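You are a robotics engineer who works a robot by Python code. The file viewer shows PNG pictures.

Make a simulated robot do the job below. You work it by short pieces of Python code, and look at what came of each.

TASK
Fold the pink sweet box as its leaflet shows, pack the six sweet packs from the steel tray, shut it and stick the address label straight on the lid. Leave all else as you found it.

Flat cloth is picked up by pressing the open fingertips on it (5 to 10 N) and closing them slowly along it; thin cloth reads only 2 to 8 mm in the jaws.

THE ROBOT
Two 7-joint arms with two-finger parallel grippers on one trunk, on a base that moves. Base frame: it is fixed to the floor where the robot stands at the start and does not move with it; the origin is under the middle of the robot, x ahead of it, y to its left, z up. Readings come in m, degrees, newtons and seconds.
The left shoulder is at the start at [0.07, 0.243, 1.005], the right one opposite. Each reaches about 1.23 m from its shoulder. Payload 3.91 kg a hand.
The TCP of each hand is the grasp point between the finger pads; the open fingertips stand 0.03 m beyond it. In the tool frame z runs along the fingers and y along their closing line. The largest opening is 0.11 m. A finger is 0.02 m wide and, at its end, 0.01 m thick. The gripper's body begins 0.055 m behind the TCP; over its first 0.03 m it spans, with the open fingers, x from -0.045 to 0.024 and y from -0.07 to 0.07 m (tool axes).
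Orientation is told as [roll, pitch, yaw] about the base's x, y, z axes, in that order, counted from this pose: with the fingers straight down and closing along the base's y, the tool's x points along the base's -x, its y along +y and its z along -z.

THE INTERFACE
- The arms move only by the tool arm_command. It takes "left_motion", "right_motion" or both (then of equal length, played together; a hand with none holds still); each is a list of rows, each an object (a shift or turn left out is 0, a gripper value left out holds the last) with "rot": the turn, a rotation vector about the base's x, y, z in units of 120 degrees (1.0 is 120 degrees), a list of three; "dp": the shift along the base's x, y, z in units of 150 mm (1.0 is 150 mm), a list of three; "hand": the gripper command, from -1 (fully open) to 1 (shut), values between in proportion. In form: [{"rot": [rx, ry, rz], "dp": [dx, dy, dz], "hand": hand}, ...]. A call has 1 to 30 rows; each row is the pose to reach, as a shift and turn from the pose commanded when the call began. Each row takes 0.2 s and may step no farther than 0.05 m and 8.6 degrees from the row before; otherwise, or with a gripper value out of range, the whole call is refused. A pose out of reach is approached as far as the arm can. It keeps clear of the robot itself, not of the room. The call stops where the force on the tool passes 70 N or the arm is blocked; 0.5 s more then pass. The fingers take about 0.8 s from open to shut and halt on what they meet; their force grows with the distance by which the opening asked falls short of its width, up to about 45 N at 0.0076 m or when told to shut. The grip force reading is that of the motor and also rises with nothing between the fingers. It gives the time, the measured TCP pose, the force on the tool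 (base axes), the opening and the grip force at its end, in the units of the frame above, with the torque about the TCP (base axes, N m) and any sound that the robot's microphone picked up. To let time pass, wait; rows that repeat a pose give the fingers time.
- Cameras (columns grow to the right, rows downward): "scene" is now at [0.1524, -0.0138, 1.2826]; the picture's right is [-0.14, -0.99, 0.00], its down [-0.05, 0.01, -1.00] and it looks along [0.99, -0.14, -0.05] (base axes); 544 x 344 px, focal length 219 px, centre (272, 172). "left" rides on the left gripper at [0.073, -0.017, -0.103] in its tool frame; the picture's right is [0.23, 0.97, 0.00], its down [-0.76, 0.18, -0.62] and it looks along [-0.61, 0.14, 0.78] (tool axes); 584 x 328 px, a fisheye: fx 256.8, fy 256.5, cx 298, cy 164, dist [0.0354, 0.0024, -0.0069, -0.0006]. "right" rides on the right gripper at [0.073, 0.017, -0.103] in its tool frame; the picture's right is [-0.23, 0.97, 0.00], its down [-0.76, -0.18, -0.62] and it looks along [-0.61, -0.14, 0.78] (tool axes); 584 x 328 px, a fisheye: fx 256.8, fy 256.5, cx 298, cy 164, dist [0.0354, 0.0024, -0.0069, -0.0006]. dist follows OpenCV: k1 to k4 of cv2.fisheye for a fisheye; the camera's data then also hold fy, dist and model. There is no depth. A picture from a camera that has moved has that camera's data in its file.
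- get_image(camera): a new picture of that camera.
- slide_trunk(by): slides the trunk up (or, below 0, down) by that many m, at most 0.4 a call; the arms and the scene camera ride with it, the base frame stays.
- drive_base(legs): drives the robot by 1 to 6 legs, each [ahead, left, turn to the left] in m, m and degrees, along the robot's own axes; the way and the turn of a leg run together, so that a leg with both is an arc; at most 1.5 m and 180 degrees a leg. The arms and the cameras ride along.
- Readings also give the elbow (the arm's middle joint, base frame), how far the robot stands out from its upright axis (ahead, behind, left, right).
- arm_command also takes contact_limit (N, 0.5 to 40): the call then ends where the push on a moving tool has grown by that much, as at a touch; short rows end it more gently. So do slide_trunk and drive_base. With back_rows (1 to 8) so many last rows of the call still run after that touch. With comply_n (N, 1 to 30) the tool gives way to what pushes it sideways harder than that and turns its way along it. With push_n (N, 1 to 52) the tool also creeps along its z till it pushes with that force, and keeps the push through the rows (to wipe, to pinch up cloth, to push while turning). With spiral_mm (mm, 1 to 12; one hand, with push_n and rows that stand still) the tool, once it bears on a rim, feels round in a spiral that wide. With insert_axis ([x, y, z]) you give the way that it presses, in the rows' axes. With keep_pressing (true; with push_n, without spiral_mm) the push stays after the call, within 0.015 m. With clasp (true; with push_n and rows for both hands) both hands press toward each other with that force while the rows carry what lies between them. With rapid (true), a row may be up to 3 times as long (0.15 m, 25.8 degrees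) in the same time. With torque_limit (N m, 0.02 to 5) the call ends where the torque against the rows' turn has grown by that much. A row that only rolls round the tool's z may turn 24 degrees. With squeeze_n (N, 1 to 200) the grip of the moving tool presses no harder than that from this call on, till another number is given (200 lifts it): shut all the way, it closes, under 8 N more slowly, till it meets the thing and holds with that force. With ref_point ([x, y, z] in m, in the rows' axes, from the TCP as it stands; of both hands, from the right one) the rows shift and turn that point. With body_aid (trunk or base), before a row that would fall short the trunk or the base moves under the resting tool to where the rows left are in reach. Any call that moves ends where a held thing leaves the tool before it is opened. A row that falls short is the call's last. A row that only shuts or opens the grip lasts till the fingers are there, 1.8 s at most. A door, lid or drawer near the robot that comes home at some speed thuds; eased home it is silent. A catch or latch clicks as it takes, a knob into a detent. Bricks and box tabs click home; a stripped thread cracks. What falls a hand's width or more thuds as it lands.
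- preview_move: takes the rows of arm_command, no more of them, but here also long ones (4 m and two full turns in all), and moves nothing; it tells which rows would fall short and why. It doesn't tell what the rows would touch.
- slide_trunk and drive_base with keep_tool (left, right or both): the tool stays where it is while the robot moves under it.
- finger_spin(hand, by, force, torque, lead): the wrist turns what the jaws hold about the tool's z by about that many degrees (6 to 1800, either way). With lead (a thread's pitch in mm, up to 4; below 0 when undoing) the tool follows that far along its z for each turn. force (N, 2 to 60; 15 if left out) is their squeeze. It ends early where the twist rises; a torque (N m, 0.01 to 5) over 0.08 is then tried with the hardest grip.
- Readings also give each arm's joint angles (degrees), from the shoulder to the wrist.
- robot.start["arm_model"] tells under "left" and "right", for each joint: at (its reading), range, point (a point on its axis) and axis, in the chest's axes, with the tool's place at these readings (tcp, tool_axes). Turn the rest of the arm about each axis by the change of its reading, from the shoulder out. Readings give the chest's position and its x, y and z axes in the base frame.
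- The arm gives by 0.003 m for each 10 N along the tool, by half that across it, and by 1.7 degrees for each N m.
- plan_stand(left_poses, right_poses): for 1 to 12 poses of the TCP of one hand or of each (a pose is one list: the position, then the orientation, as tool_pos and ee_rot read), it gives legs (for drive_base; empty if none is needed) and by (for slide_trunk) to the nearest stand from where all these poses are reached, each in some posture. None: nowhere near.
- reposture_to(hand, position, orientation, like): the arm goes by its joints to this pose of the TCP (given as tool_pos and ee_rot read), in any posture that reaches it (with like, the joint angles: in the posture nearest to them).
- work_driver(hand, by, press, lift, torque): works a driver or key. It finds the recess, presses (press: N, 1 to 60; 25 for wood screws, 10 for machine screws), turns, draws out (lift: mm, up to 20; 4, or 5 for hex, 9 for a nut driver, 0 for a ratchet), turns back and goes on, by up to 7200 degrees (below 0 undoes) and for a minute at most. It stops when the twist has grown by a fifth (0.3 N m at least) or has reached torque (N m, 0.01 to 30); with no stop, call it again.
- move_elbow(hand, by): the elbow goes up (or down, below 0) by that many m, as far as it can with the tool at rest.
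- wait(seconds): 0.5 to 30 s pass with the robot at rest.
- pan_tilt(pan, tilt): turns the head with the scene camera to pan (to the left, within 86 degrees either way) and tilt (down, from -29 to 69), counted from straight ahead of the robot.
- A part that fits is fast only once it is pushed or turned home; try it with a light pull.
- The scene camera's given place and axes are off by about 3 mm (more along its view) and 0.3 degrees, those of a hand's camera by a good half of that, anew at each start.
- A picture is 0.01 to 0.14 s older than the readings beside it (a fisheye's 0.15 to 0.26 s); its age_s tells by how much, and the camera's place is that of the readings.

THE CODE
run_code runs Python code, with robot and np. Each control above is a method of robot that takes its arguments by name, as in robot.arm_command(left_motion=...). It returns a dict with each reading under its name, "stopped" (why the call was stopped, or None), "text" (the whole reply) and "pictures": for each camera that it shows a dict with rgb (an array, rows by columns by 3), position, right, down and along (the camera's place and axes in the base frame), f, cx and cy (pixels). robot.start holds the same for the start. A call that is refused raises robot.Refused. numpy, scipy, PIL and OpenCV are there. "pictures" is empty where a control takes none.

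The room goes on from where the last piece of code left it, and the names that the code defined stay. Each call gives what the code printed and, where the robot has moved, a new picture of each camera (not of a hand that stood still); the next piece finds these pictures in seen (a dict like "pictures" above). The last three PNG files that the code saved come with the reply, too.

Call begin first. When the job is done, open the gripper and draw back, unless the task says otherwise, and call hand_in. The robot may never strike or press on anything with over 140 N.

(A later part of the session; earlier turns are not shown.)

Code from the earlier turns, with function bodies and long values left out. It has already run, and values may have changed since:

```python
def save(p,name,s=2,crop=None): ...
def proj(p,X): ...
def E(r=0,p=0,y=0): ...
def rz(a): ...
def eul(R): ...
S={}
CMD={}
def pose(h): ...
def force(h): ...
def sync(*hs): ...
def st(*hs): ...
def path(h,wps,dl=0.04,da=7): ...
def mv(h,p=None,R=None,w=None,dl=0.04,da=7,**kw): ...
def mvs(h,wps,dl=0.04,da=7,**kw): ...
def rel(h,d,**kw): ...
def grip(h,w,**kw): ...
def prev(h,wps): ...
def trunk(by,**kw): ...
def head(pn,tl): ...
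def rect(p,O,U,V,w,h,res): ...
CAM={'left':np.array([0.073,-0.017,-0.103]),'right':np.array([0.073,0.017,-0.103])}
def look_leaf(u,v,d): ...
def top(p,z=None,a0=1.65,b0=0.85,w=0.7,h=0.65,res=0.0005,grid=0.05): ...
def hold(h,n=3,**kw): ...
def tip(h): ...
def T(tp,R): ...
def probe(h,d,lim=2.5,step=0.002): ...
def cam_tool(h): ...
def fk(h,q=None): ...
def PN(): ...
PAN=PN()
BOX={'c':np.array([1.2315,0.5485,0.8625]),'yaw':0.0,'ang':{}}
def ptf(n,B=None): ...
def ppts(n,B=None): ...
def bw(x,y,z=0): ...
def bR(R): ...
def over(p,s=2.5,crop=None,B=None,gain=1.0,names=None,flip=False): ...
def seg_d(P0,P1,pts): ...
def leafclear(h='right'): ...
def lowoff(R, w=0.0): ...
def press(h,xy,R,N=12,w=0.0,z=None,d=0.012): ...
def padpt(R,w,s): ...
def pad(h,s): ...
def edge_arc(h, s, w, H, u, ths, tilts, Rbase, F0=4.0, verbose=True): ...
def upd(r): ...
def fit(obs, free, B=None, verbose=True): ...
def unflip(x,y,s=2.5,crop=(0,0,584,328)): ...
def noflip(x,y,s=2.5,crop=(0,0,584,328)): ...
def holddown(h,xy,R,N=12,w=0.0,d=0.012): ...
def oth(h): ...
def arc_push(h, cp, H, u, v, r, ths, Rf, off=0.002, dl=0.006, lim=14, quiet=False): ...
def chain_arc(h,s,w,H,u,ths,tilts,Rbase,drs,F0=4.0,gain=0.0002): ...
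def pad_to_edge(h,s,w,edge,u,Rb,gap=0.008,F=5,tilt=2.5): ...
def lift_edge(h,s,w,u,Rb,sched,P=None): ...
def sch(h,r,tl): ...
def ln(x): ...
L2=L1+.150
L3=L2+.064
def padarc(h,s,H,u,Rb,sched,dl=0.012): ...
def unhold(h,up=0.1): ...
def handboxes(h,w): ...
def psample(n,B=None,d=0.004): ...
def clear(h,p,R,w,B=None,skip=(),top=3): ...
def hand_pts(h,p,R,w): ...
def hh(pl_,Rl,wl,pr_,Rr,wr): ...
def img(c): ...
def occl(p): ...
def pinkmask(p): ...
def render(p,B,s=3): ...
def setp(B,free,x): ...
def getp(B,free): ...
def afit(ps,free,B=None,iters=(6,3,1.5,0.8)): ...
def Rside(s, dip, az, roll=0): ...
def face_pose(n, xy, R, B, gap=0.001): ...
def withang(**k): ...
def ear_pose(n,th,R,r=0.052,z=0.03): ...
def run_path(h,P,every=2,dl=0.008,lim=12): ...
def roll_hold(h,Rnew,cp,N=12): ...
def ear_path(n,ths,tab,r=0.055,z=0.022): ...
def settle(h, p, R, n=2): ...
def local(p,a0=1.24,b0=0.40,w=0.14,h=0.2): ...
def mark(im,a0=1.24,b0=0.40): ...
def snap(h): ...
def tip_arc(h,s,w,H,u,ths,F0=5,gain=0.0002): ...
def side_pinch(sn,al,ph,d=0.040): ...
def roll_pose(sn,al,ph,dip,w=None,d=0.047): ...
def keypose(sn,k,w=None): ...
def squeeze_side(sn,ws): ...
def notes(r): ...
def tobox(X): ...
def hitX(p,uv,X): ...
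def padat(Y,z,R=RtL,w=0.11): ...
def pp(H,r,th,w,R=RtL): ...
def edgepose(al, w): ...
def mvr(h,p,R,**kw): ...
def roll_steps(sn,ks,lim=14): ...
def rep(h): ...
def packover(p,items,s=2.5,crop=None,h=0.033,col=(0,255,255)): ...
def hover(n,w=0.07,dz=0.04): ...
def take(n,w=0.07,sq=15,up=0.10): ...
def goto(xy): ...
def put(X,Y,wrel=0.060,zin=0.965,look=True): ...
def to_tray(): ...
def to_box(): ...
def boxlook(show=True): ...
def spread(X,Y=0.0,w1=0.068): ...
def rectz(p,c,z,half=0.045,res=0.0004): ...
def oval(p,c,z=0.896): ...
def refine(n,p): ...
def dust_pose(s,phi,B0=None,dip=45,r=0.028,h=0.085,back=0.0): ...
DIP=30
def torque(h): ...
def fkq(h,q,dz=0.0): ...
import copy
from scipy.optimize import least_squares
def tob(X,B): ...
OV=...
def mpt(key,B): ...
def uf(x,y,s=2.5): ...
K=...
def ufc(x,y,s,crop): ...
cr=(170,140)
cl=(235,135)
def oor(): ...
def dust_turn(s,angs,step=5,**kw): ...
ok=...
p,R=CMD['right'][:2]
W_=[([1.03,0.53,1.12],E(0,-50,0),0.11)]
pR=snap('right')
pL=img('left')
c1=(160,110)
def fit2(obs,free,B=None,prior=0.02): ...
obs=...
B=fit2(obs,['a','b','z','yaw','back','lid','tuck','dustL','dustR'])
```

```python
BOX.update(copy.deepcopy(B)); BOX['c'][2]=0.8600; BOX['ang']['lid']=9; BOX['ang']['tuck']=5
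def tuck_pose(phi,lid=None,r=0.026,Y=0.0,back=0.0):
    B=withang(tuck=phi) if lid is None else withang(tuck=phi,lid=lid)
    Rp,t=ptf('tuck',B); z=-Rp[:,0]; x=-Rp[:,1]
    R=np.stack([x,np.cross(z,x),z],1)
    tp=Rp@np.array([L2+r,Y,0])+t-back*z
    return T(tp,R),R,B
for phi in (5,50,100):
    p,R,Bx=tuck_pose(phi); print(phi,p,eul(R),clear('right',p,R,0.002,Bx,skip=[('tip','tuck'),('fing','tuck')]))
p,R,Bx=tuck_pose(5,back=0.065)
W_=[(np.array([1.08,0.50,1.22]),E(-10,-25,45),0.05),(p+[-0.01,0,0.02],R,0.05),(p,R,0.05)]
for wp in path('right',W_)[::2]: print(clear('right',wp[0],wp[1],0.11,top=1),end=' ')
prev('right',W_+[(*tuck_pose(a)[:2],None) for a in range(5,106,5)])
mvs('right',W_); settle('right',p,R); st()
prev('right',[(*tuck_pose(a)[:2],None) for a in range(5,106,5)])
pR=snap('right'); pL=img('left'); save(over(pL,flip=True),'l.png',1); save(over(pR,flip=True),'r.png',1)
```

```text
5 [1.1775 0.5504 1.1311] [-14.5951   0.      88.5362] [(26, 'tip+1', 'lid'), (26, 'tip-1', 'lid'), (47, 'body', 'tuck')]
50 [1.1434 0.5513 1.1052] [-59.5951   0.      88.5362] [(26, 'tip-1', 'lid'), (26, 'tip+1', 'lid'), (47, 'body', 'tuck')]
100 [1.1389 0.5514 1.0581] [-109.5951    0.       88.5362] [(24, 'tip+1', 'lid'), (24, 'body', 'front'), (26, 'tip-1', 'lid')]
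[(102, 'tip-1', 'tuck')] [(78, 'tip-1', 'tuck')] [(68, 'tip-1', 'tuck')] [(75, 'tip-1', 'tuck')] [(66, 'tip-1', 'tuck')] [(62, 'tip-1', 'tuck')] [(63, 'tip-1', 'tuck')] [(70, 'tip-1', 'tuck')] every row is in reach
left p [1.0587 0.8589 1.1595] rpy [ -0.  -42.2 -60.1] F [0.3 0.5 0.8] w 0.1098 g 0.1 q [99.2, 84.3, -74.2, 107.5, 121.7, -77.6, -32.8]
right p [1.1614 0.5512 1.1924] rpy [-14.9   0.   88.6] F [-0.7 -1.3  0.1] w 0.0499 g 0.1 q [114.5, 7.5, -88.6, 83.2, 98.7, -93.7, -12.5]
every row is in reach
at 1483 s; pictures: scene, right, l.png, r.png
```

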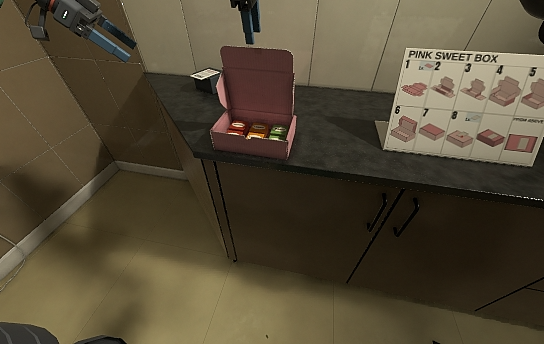

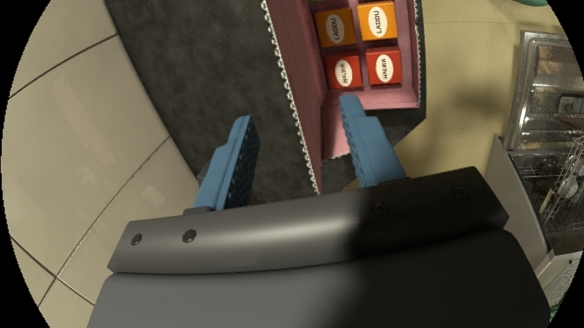

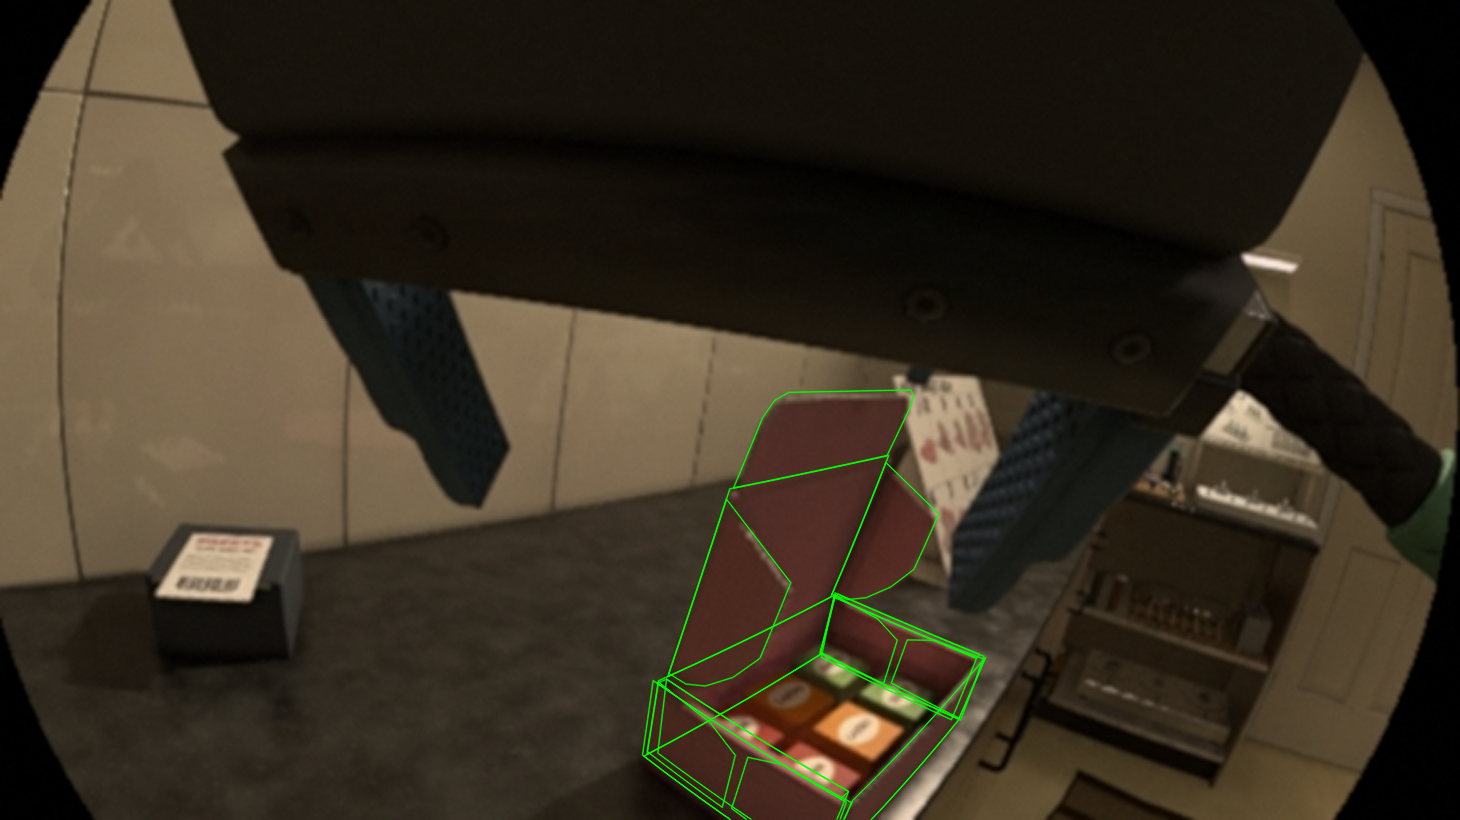

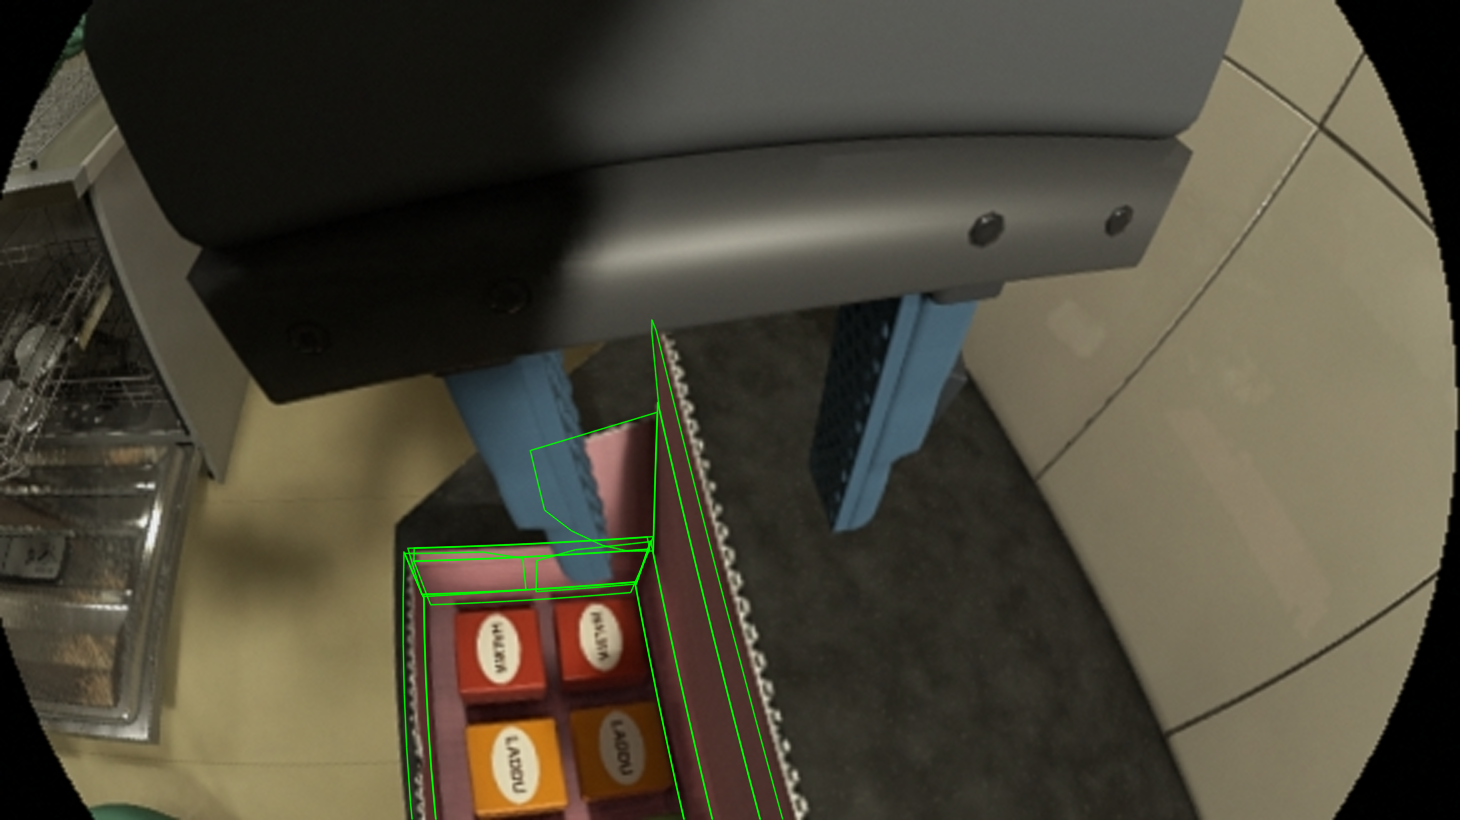

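```python
def tuck_turn(angs,step=5,**kw):
    hn='right'
    for a0,a1 in zip(angs[:-1],angs[1:]):
        n=max(1,int(np.ceil(abs(a1-a0)/step)))
        mvs(hn,[(*tuck_pose(a)[:2],None) for a in np.linspace(a0,a1,n+1)[1:]],**kw)
        if S['stopped'] or oor(): print('stop',S['stopped']); sync(hn); return False
        hold(hn,4)
        F=force(hn); Rp,t=ptf('lid'); cz=Rp@np.array([L2,0,0])+t
        M=torque(hn)+np.cross(pose(hn)[0]-cz,F)
        print(a1,'F',F.round(1),'M crease',M.round(2),'w',S[hn+'_width'],S[hn+'_joint angles'])
        if np.linalg.norm(F)>12: print('high force'); return False
    return True
BOX['ang']['lid']=8.6
p,R,Bx=tuck_pose(3)
mv('right',p,R,0.03,dl=0.008,contact_limit=3); print(S['stopped'])
settle('right',p,R)
grip('right',0.012); grip('right',0.0,squeeze_n=35); hold('right',3)
print(S['right_width'],S['right_grip_force'],force('right'),torque('right'))
ok=tuck_turn([3,20,40,60,80,100])
pL=img('left'); save(over(pL,B=withang(tuck=100),flip=True),'r0.png',1)
if ok:
    ok=tuck_turn([100,85,70])
    grip('right',0.035); hold('right',4)
pR=snap('right'); pL=img('left'); B=withang(tuck=68)
save(over(pR,B=B,flip=True),'r.png',1); save(over(pL,B=B,flip=True),'l.png',1)
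```

```text
None
0.0018 41.4 [-0.7513 -0.2925 -0.3   ] [0.0433 0.0461 0.15  ]
20 F [-1.6  0.9  0.5] M crease [-0.24  0.24 -0.1 ] w 0.0018 [114.3, 9.2, -94.7, 93.1, 84.6, -85.2, -4.4]
40 F [ 0.3  1.5 -0.5] M crease [-0.14  0.32 -0.14] w 0.0018 [117.6, 9.1, -100.5, 102.7, 65.8, -82.9, 8.6]
60 F [ 0.1 -0.5  1.1] M crease [-0.04  0.43  0.01] w 0.0021 [119.1, 6.9, -107.4, 109.3, 45.5, -86.8, 21.4]
80 F [ 0.4  0.5 -0.3] M crease [ 0.01  0.34 -0.05] w 0.0022 [120.1, 2.4, -116.2, 111.7, 27.2, -95.8, 32.1]
100 F [-0.2 -0.  -0.5] M crease [-0.    0.27  0.03] w 0.0022 [119.2, -3.2, -125.5, 109.7, 11.3, -107.3, 39.1]
85 F [0.6 0.2 0.2] M crease [-0.06  0.24 -0.  ] w 0.0022 [120.2, 1.0, -118.6, 111.7, 23.1, -98.5, 34.5]
70 F [1.  1.  0.4] M crease [0.01 0.21 0.04] w 0.0022 [120.3, 4.8, -112.0, 111.2, 36.1, -90.4, 27.5]
at 1511 s; pictures: scene, right, r0.png, r.png, l.png
```

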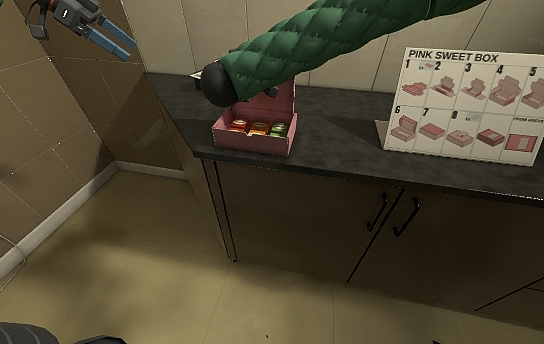

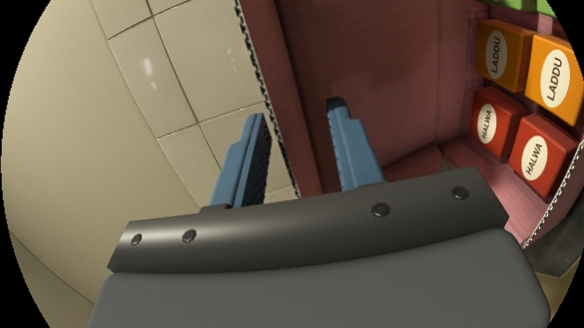

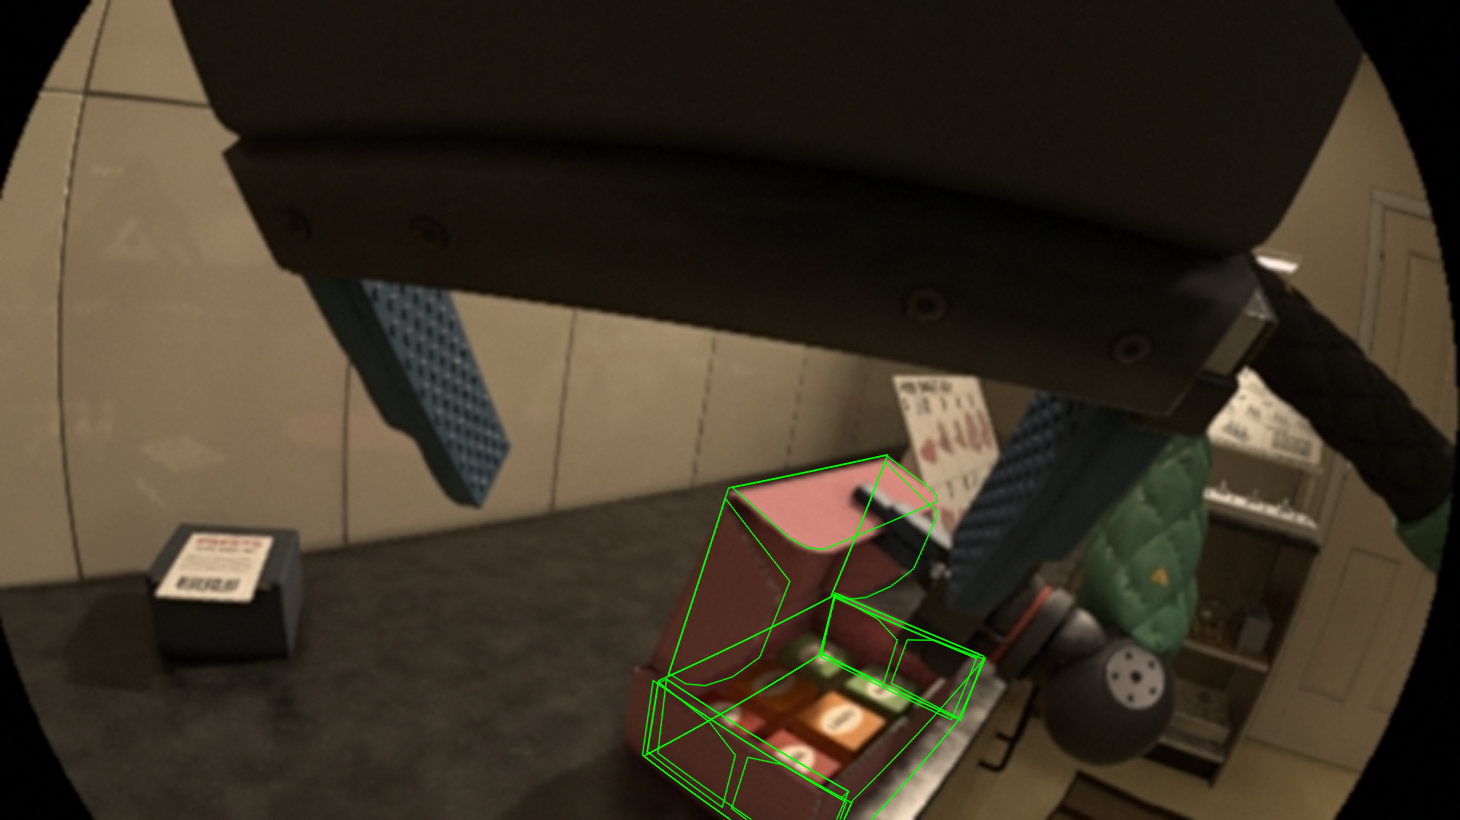

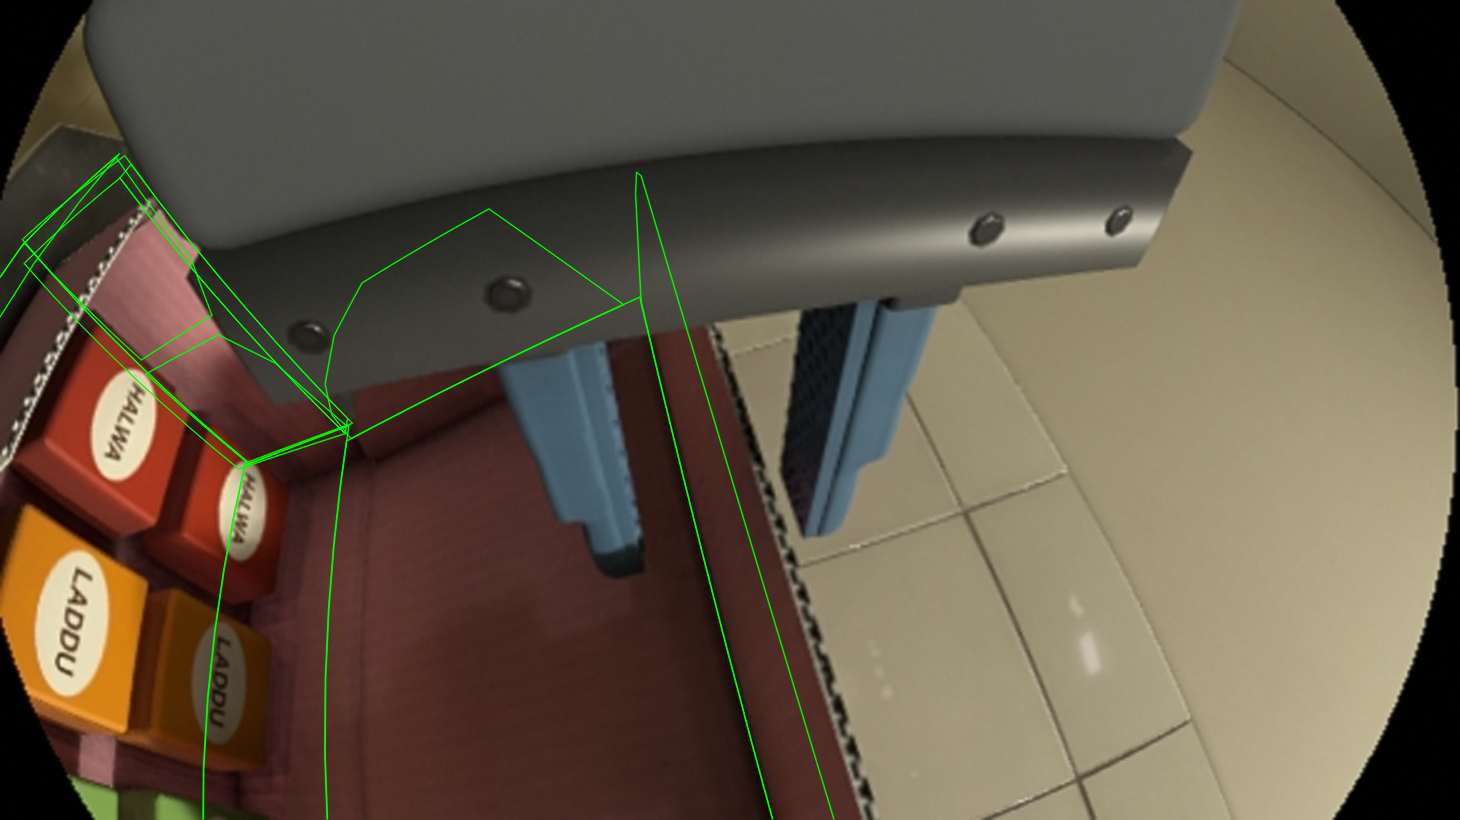

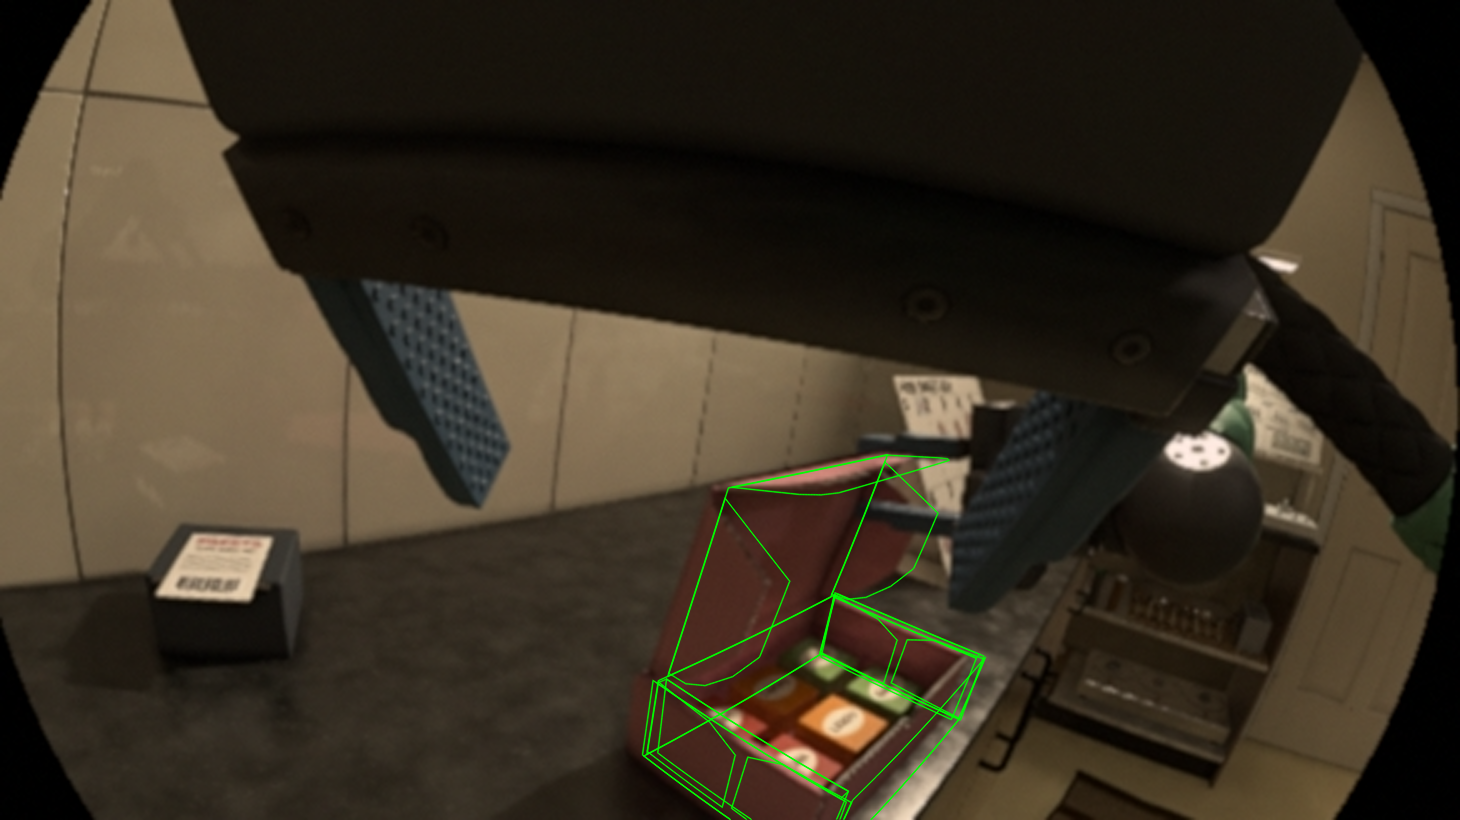

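```python
p,R=CMD['right'][:2]
mv('right',p-0.075*R[:,2],R,dl=0.012)
W_=[([1.04,0.42,1.14],E(-35,-25,80),0.11),([1.13,0.30,1.13],E(0,-42,80),0.11)]; prev('right',W_); mvs('right',W_); st()
pR=snap('right'); pL=img('left')
save(pR['rgb'][::-1,::-1].copy(),'r.png',5,crop=(170,140,370,328))
save(pL['rgb'][::-1,::-1].copy(),'l.png',5,crop=(235,135,425,328))
```

```text
every row is in reach
left p [1.0589 0.8587 1.1595] rpy [ -0.1 -42.2 -60.1] F [ 0.6 -0.5  0.5] w 0.1098 g 0.1 q [98.9, 84.5, -74.4, 107.3, 121.9, -77.4, -33.3]
right p [1.1312 0.2987 1.1337] rpy [ -0.3 -42.1  80.1] F [ 0.1 -0.   0.6] w 0.1095 g 0.0 q [96.6, 45.2, -76.2, 109.5, 110.3, -64.5, -14.6]
at 1518 s; pictures: scene, right, r.png, l.png
```

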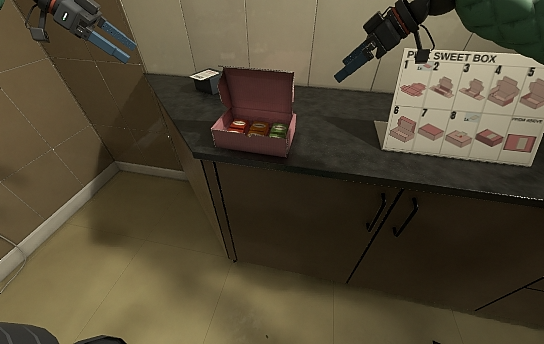

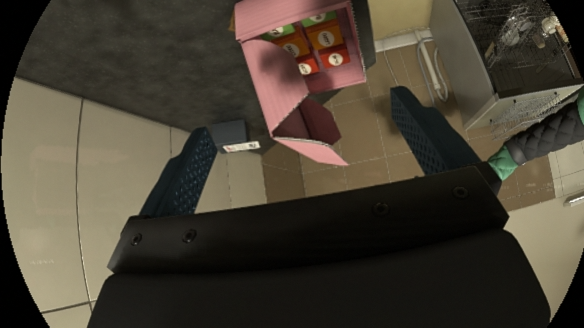

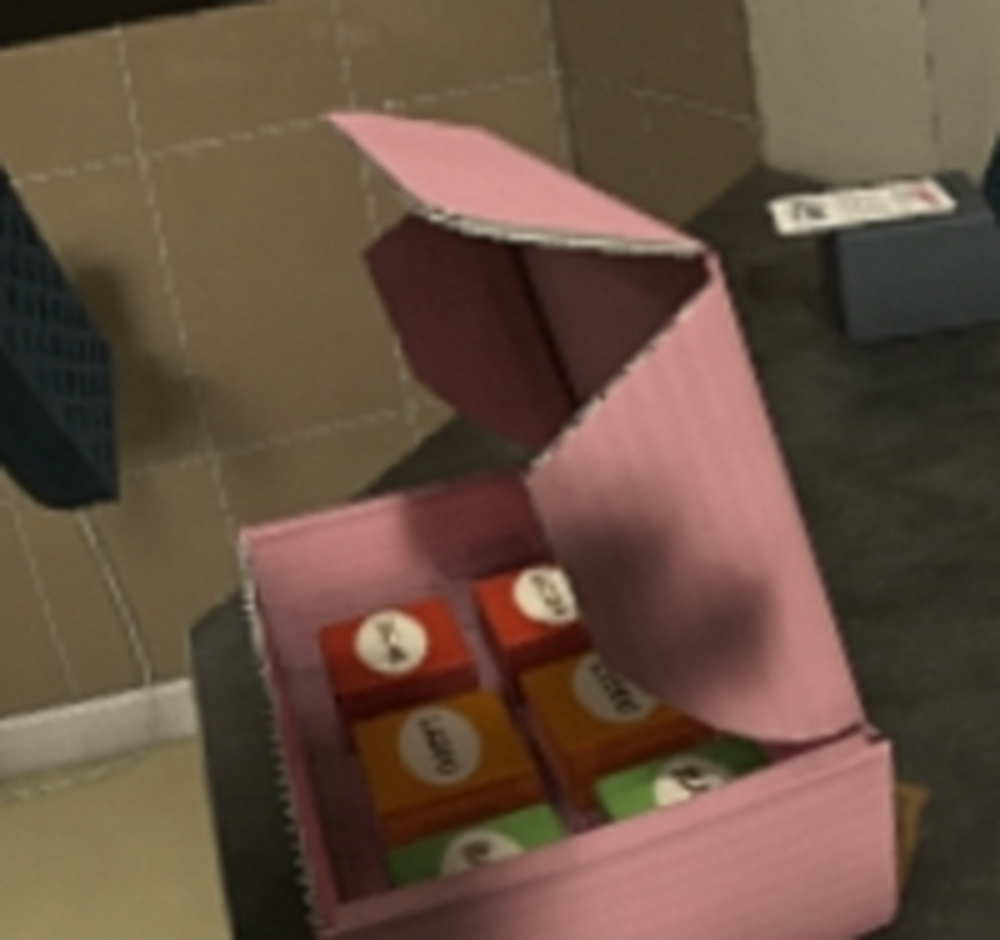

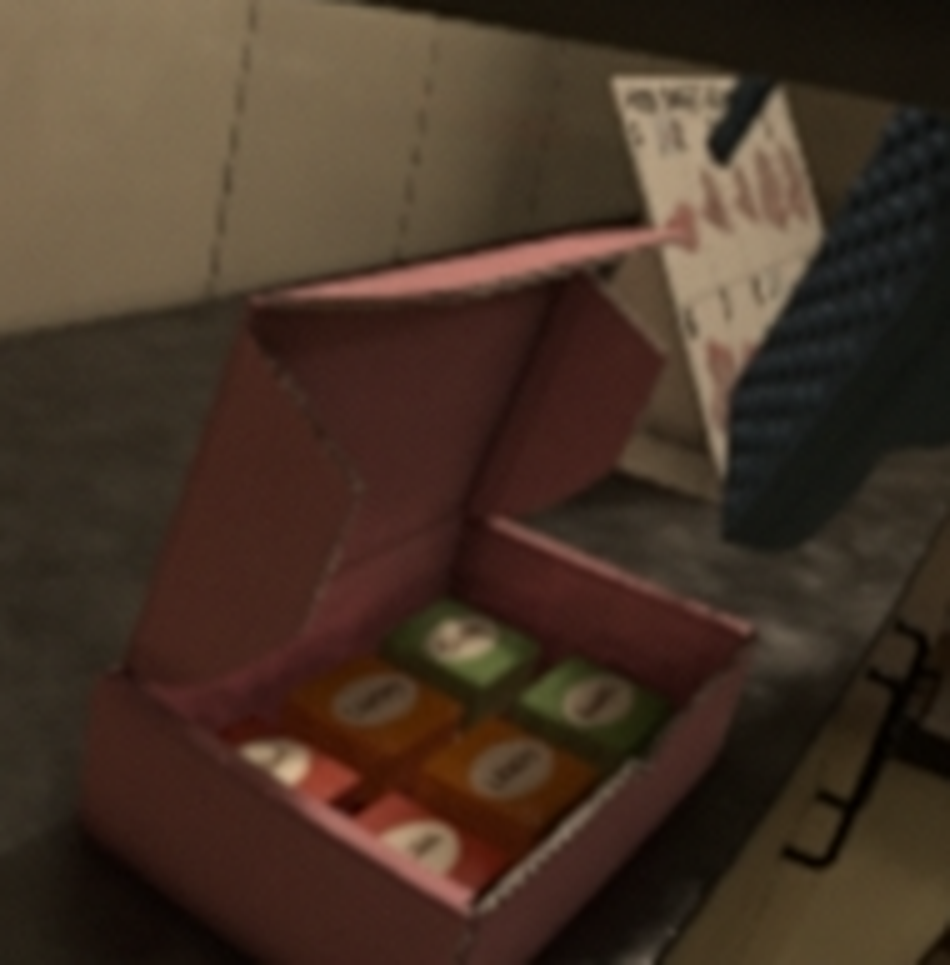

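```python
def mpt(key,B):
    if isinstance(key,str): return B['c']+rz(B['yaw'])@OV[key]
    if isinstance(key,np.ndarray): return B['c']+rz(B['yaw'])@key
    n,xy=key; Rp,t=ptf(n,B); return Rp@np.array([xy[0],xy[1],0])+t
for n in('front','back','sideR','spineR','innerR'): print(n,PAN[n])
A_=np.array
fL=('front',(PAN['front'][3][np.argmin([q[0] for q in PAN['front'][3]])][0],0.1175)); fR=('front',(fL[1][0],-0.1175))
obs=[(pR,'RF',ufc(390,643,5,cr)),(pR,'OF',ufc(440,745,5,cr)),(pR,K['tcR'],ufc(714,255,5,cr)),(pR,K['tcL'],ufc(482,130,5,cr)),(pR,K['dL1'],ufc(364,255,5,cr)),(pR,K['dL2'],ufc(412,375,5,cr)),
     (pR,K['dR1'],ufc(526,478,5,cr)),(pR,K['tL'],ufc(330,116,5,cr)),(pR,K['tR'],ufc(440,215,5,cr)),(pR,K['hR'],ufc(864,728,5,cr)),(pR,A_([0.0765,-0.1225,0.07]),ufc(890,742,5,cr)),(pR,A_([0.0765,-0.1225,0.0]),ufc(896,915,5,cr)),(pR,fL,ufc(243,532,5,cr)),(pR,fR,ufc(316,925,5,cr)),
     (pL,'GB',ufc(462,640,5,cl)),(pL,'GF',ufc(598,699,5,cl)),(pL,'OB',ufc(375,699,5,cl)),(pL,'OF',ufc(511,769,5,cl)),
     (pL,K['tcL'],ufc(250,302,5,cl)),(pL,K['dL1'],ufc(359,488,5,cl)),(pL,K['dL2'],ufc(305,625,5,cl)),(pL,K['dR1'],ufc(665,355,5,cl)),(pL,K['dR2'],ufc(615,467,5,cl)),(pL,K['hL'],ufc(130,668,5,cl)),(pL,K['hR'],ufc(466,517,5,cl)),(pL,fL,ufc(476,912,5,cl)),(pL,fR,ufc(754,635,5,cl))]
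B=fit2(obs,['a','b','z','yaw','back','front','lid','tuck','dustL','dustR'],withang(tuck=62))
save(over(pR,B=B,flip=True),'r.png',1); save(over(pL,B=B,flip=True),'l.png',1)
```

```text
front ('base', (-0.0765, 0), (-1, 0), [(-0.0765, -0.1185), (-0.14650000000000002, -0.1185), (-0.14650000000000002, 0.1185), (-0.0765, 0.1185)])
back ('base', (0.0765, 0), (1, 0), [(0.0765, -0.1185), (0.14550000000000002, -0.1185), (0.14550000000000002, 0.1185), (0.0765, 0.1185)])
sideR ('base', (0, -0.1215), (0, -1), [(-0.078, -0.1215), (-0.078, -0.1905), (0.078, -0.1905), (0.078, -0.1215)])
spineR ('sideR', (0, -0.1905), (0, -1), [(-0.074, -0.1905), (-0.074, -0.1995), (0.074, -0.1995), (0.074, -0.1905)])
innerR ('spineR', (0, -0.1995), (0, -1), [(-0.074, -0.1995), (-0.0715, -0.26649999999999996), (0.0715, -0.26649999999999996), (0.074, -0.1995)])
{'a': 1157.8, 'b': 552.5, 'z': 857.0, 'yaw': -0.8, 'back': 90.0, 'front': 89.0, 'lid': 9.8, 'tuck': 60.1, 'dustL': 88.8, 'dustR': 84.8} res [-0.9  0.5 -0.4  0.6  0.1 -1.   1.  -0.9  1.5 -0.5  1.2 -1.5  1.  -0.5  0.5  0.2 -0.8 -0.2  2.  -0.8  2.5 -2.2  2.  -2.2  1.8 -2.  -0.4 -1.2  0.   1.5  2.
  1.8 -0.2  1.6  1.6  3.   2.1  0.7 -0.2  1.4  0.6 -0.7  0.8  1.1  0.5  1.8  1.5  0.4  3.1  1.  -0.1  1.7  0.7  1. ]
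at 1518 s; pictures: r.png, l.png
```

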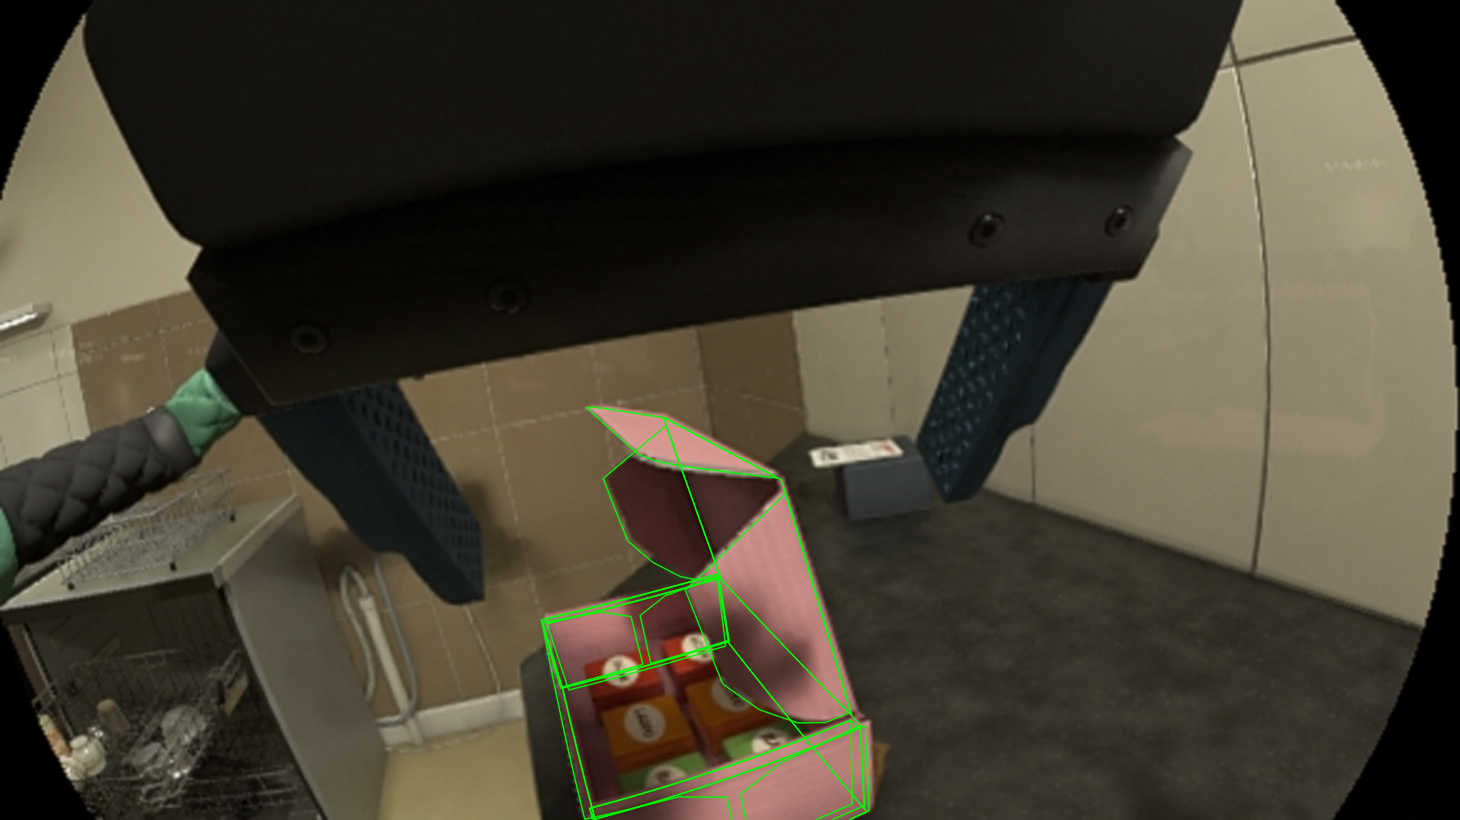

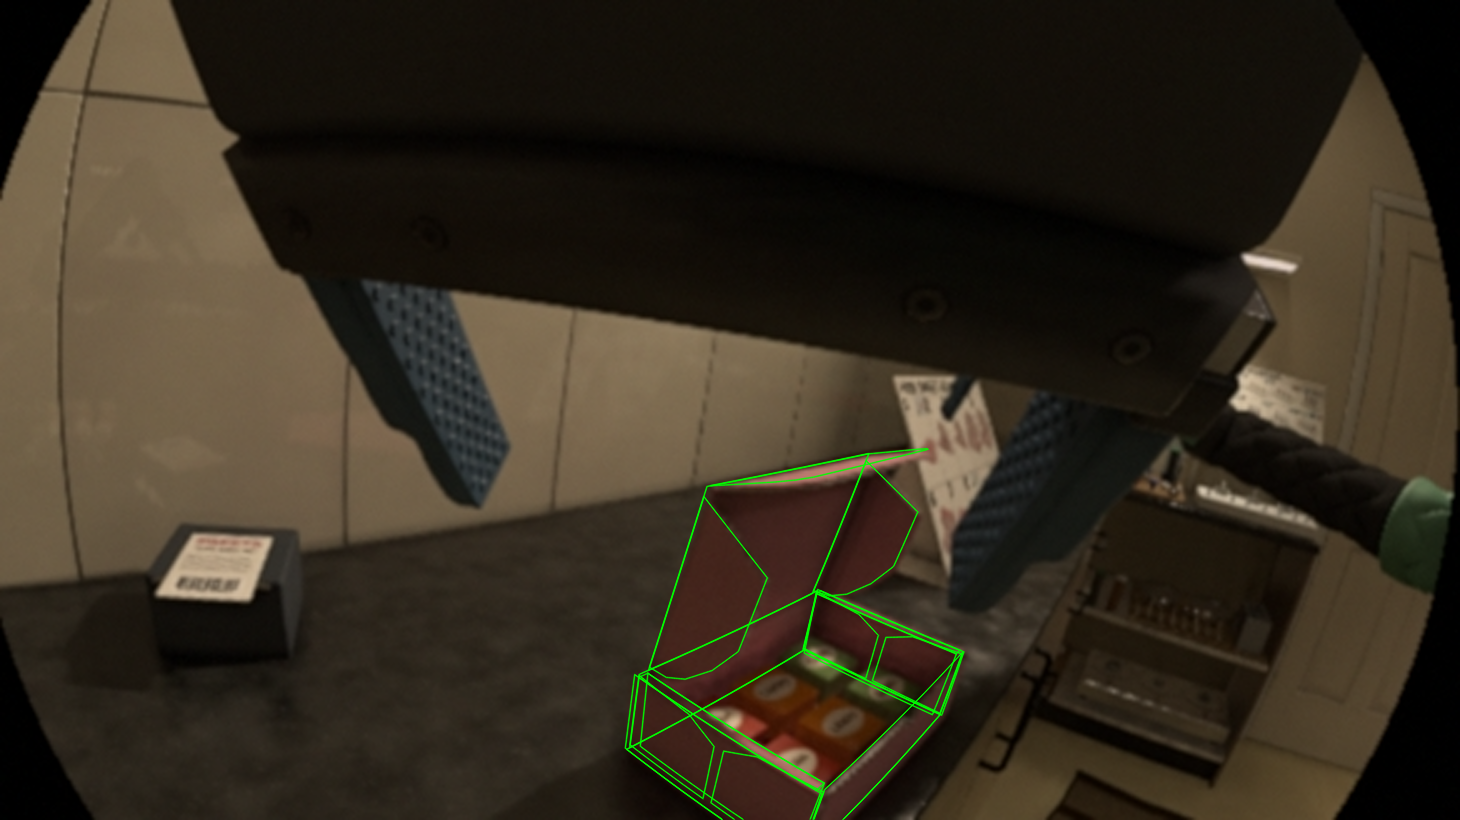

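```python
BOX.update(copy.deepcopy(B))
Rv=E(0,0,90)
mvs('right',[(T([1.12,0.33,1.0],Rv),Rv,0.0),(T([1.12,0.33,0.875],Rv),Rv,0.0)])
settle('right',T([1.12,0.33,0.875],Rv),Rv)
rel('right',[0,0,-0.025],dl=0.0015,contact_limit=2.5); hold('right',3); print('touch',tip('right'),force('right'),S['right_joint angles'],leafclear('right'))
sync('right'); rel('right',[0,0,0.15])
def vdie(lid,tuck,r1=0.045,r2=0.038,Y=0.0,w=None,tilt=None,g=0.0012):
    B=withang(lid=lid,tuck=tuck)
    Rp,t=ptf('lid',B); P1=Rp@np.array([L2-r1,Y,-g])+t
    Rq,tq=ptf('tuck',B); P2=Rq@np.array([L2+r2,Y,-g])+tq
    ey=Rp[:,1]; d=P2-P1; w0=np.linalg.norm(d); d=d/w0
    if tilt is not None: d=bR(np.eye(3))@np.array([-np.cos(np.radians(tilt)),0,-np.sin(np.radians(tilt))])
    w=w0 if w is None else w
    x=-ey; y=d; z=np.cross(x,y); R=np.stack([x,y,z],1)
    return T(P1+d*w/2,R),R,w,B
print(E(0,0,90))
for a in [(10,60,0.11,0),(30,60,0.11,0),(55,60,0.11,0),(55,60,None,None),(55,85,None,None),(55,108,None,None),(65,108,None,None),(70,108,None,None),(70,99,0.07,0),(90,90,0.11,0)]:
    p,R,w,Bx=vdie(a[0],a[1],w=a[2],tilt=a[3]); print(a,tob(p,BOX),eul(R),round(w,4),'tucktip',tob(mpt(('tuck',(L3,0)),Bx),BOX),clear('right',p,R,w,Bx,top=4))
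```

```text
STOPPED stopped in row 13 (right hand): the force on the tool changed by as much as was asked; the commanded pose now lies on the row's line, as far along as the tool got
touch [1.119  0.3304 0.8604] [ 0.4137 -0.3447  1.8   ] [97.1, 31.3, -97.7, 107.2, 94.1, -84.0, -14.5] 0.208
[[-0. -1.  0.]
 [-1.  0.  0.]
 [ 0.  0. -1.]]
(10, 60, 0.11, 0) [0.0044 0.     0.2026] [ 0.      0.     89.1602] 0.11 tucktip [-0.0098 -0.      0.2386] [(1, 'tip-1', 'lid'), (6, 'fing-1', 'lid'), (9, 'fing-1', 'tuck'), (18, 'tip-1', 'tuck')]
(30, 60, 0.11, 0) [-0.03   -0.      0.1905] [ 0.      0.     89.1602] 0.11 tucktip [-0.0626 -0.      0.1988] [(1, 'tip-1', 'lid'), (15, 'fing-1', 'lid'), (22, 'fing+1', 'tuck'), (24, 'fing-1', 'tuck')]
(55, 60, 0.11, 0) [-0.0639 -0.      0.1602] [ 0.      0.     89.1602] 0.11 tucktip [-0.1044 -0.      0.1279] [(1, 'tip-1', 'lid'), (15, 'tip+1', 'tuck'), (24, 'fing-1', 'lid'), (34, 'fing+1', 'tuck')]
(55, 60, None, None) [-0.0411 -0.      0.1648] [ 7.7182 -0.     89.1602] 0.0732 tucktip [-0.1044 -0.      0.1279] [(1, 'tip-1', 'lid'), (2, 'tip+1', 'tuck'), (25, 'fing+1', 'tuck'), (26, 'fing-1', 'lid')]
(55, 85, None, None) [-0.042  -0.      0.1584] [-3.2183  0.     89.1602] 0.063 tucktip [-0.0876 -0.      0.1059] [(1, 'tip-1', 'lid'), (2, 'tip+1', 'tuck'), (20, 'fing+1', 'tuck'), (23, 'fing-1', 'lid')]
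(55, 108, None, None) [-0.0404 -0.      0.1539] [-12.6538   0.      89.1602] 0.051 tucktip [-0.0651 -0.      0.0938] [(1, 'tip-1', 'lid'), (2, 'tip+1', 'tuck'), (15, 'fing+1', 'tuck'), (20, 'fing+1', 'lid')]
(65, 108, None, None) [-0.0533  0.      0.1323] [-22.6538   0.      89.1602] 0.051 tucktip [-0.0673  0.      0.0688] [(1, 'tip-1', 'lid'), (2, 'tip+1', 'tuck'), (15, 'fing+1', 'tuck'), (20, 'fing+1', 'lid')]
(70, 108, None, None) [-0.0583 -0.      0.1207] [-27.6538   0.      89.1602] 0.051 tucktip [-0.0667 -0.      0.0563] [(1, 'tip-1', 'lid'), (2, 'tip+1', 'tuck'), (8, 'tip+1', 'front'), (15, 'fing+1', 'tuck')]
(70, 99, 0.07, 0) [-0.0568 -0.      0.136 ] [ 0.      0.     89.1602] 0.07 tucktip [-0.0767 -0.      0.0574] [(1, 'tip-1', 'lid'), (24, 'tip+1', 'tuck'), (27, 'tip+1', 'lid'), (28, 'fing-1', 'lid')]
(90, 90, 0.11, 0) [-0.0835 -0.      0.1002] [ 0.      0.     89.1602] 0.11 tucktip [-0.0735  0.      0.0049] [(1, 'tip-1', 'lid'), (29, 'fing-1', 'lid'), (45, 'tip-1', 'tuck'), (49, 'tip-1', 'front')]
at 1530 s; pictures: scene, right
```

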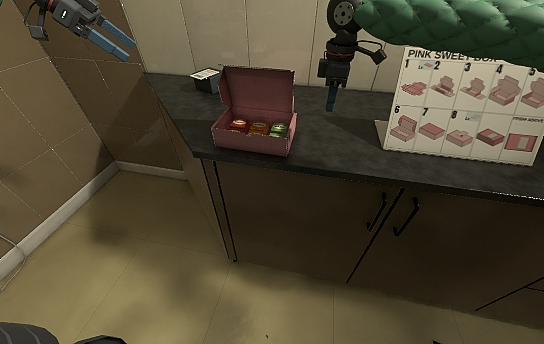

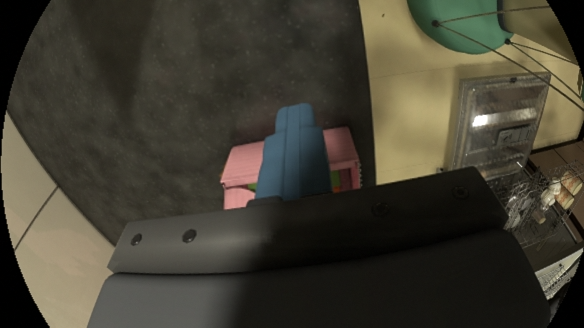

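```python
BOX['c'][2]=0.8617
def vis(B=None,dz=-0.004):
    B=copy.deepcopy(B or BOX); B['c'][2]+=dz; return B
Rl_=E(0,-50,-90); pl_=np.array([1.085,0.90,1.04])-Rl_@CAM['left']; print(pl_,clear('left',pl_,Rl_,0.11))
prev('left',[(pl_,Rl_,0.11)]); mv('left',pl_,Rl_,0.11)
p,R,w,Bx=vdie(4,60,w=0.11,tilt=0)
W_=[(np.array([1.13,0.35,1.20]),R,0.11),(p+[0,0,0.13],R,0.11),(p+[0,0,0.07],R,0.11)]
mvs('right',W_); settle('right',W_[-1][0],R)
print([clear('right',p+[0,0,dz],R,0.11,top=1) for dz in (0.07,0.05,0.03,0)])
mv('right',p,R,dl=0.006,contact_limit=2.5); print(S['stopped']); settle('right',p,R)
prev('right',[(*vdie(a,60,w=0.11,tilt=0)[:2],None) for a in range(10,56,5)]+[(*vdie(*a)[:2],None) for a in ((55,60),(55,85),(55,108),(62,108),(70,108))])
for l0,l1 in((4,25),(25,40),(40,55)):
    mvs('right',[(*vdie(a,60,w=0.11,tilt=0)[:2],None) for a in np.arange(l0+2.5,l1+0.1,(l1-l0-2.5)/5)]); hold('right',3); print(l1,force('right'),S['stopped'],oor())
    if np.linalg.norm(force('right'))>6: break
st()
pR=snap('right'); pL=snap('left'); Bv=vis(withang(lid=l1))
save(over(pR,B=Bv,flip=True),'r.png',1); save(over(pL,B=Bv,flip=True),'l.png',1)
```

```text
[1.102  0.7742 1.0297] [(81, 'tip+1', 'dustL'), (99, 'tip+1', 'lid'), (103, 'fing+1', 'dustL')]
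every row is in reach
[[(31, 'tip+1', 'tuck')], [(21, 'tip-1', 'lid')], [(17, 'tip-1', 'lid')], [(12, 'tip-1', 'lid')]]
None
every row is in reach
25 [1.7808 0.2808 0.6   ] None False
40 [ 2.2564 -0.5989  2.2   ] None False
55 [0.2828 0.9487 3.    ] None False
left p [1.1034 0.7722 1.0277] rpy [ -0.1 -50.3 -89.8] F [-0.7 -0.5  0.1] w 0.1098 g 0.0 q [85.1, 75.9, -76.4, 103.1, 135.4, -75.5, -65.4]
right p [1.0928 0.5524 1.0212] rpy [-0.1  0.  89.1] F [0.3 0.9 3. ] w 0.1098 g 0.1 q [103.9, 9.3, -92.0, 93.5, 103.1, -89.1, -5.1]
at 1555 s; pictures: scene, right, left, r.png, l.png
```

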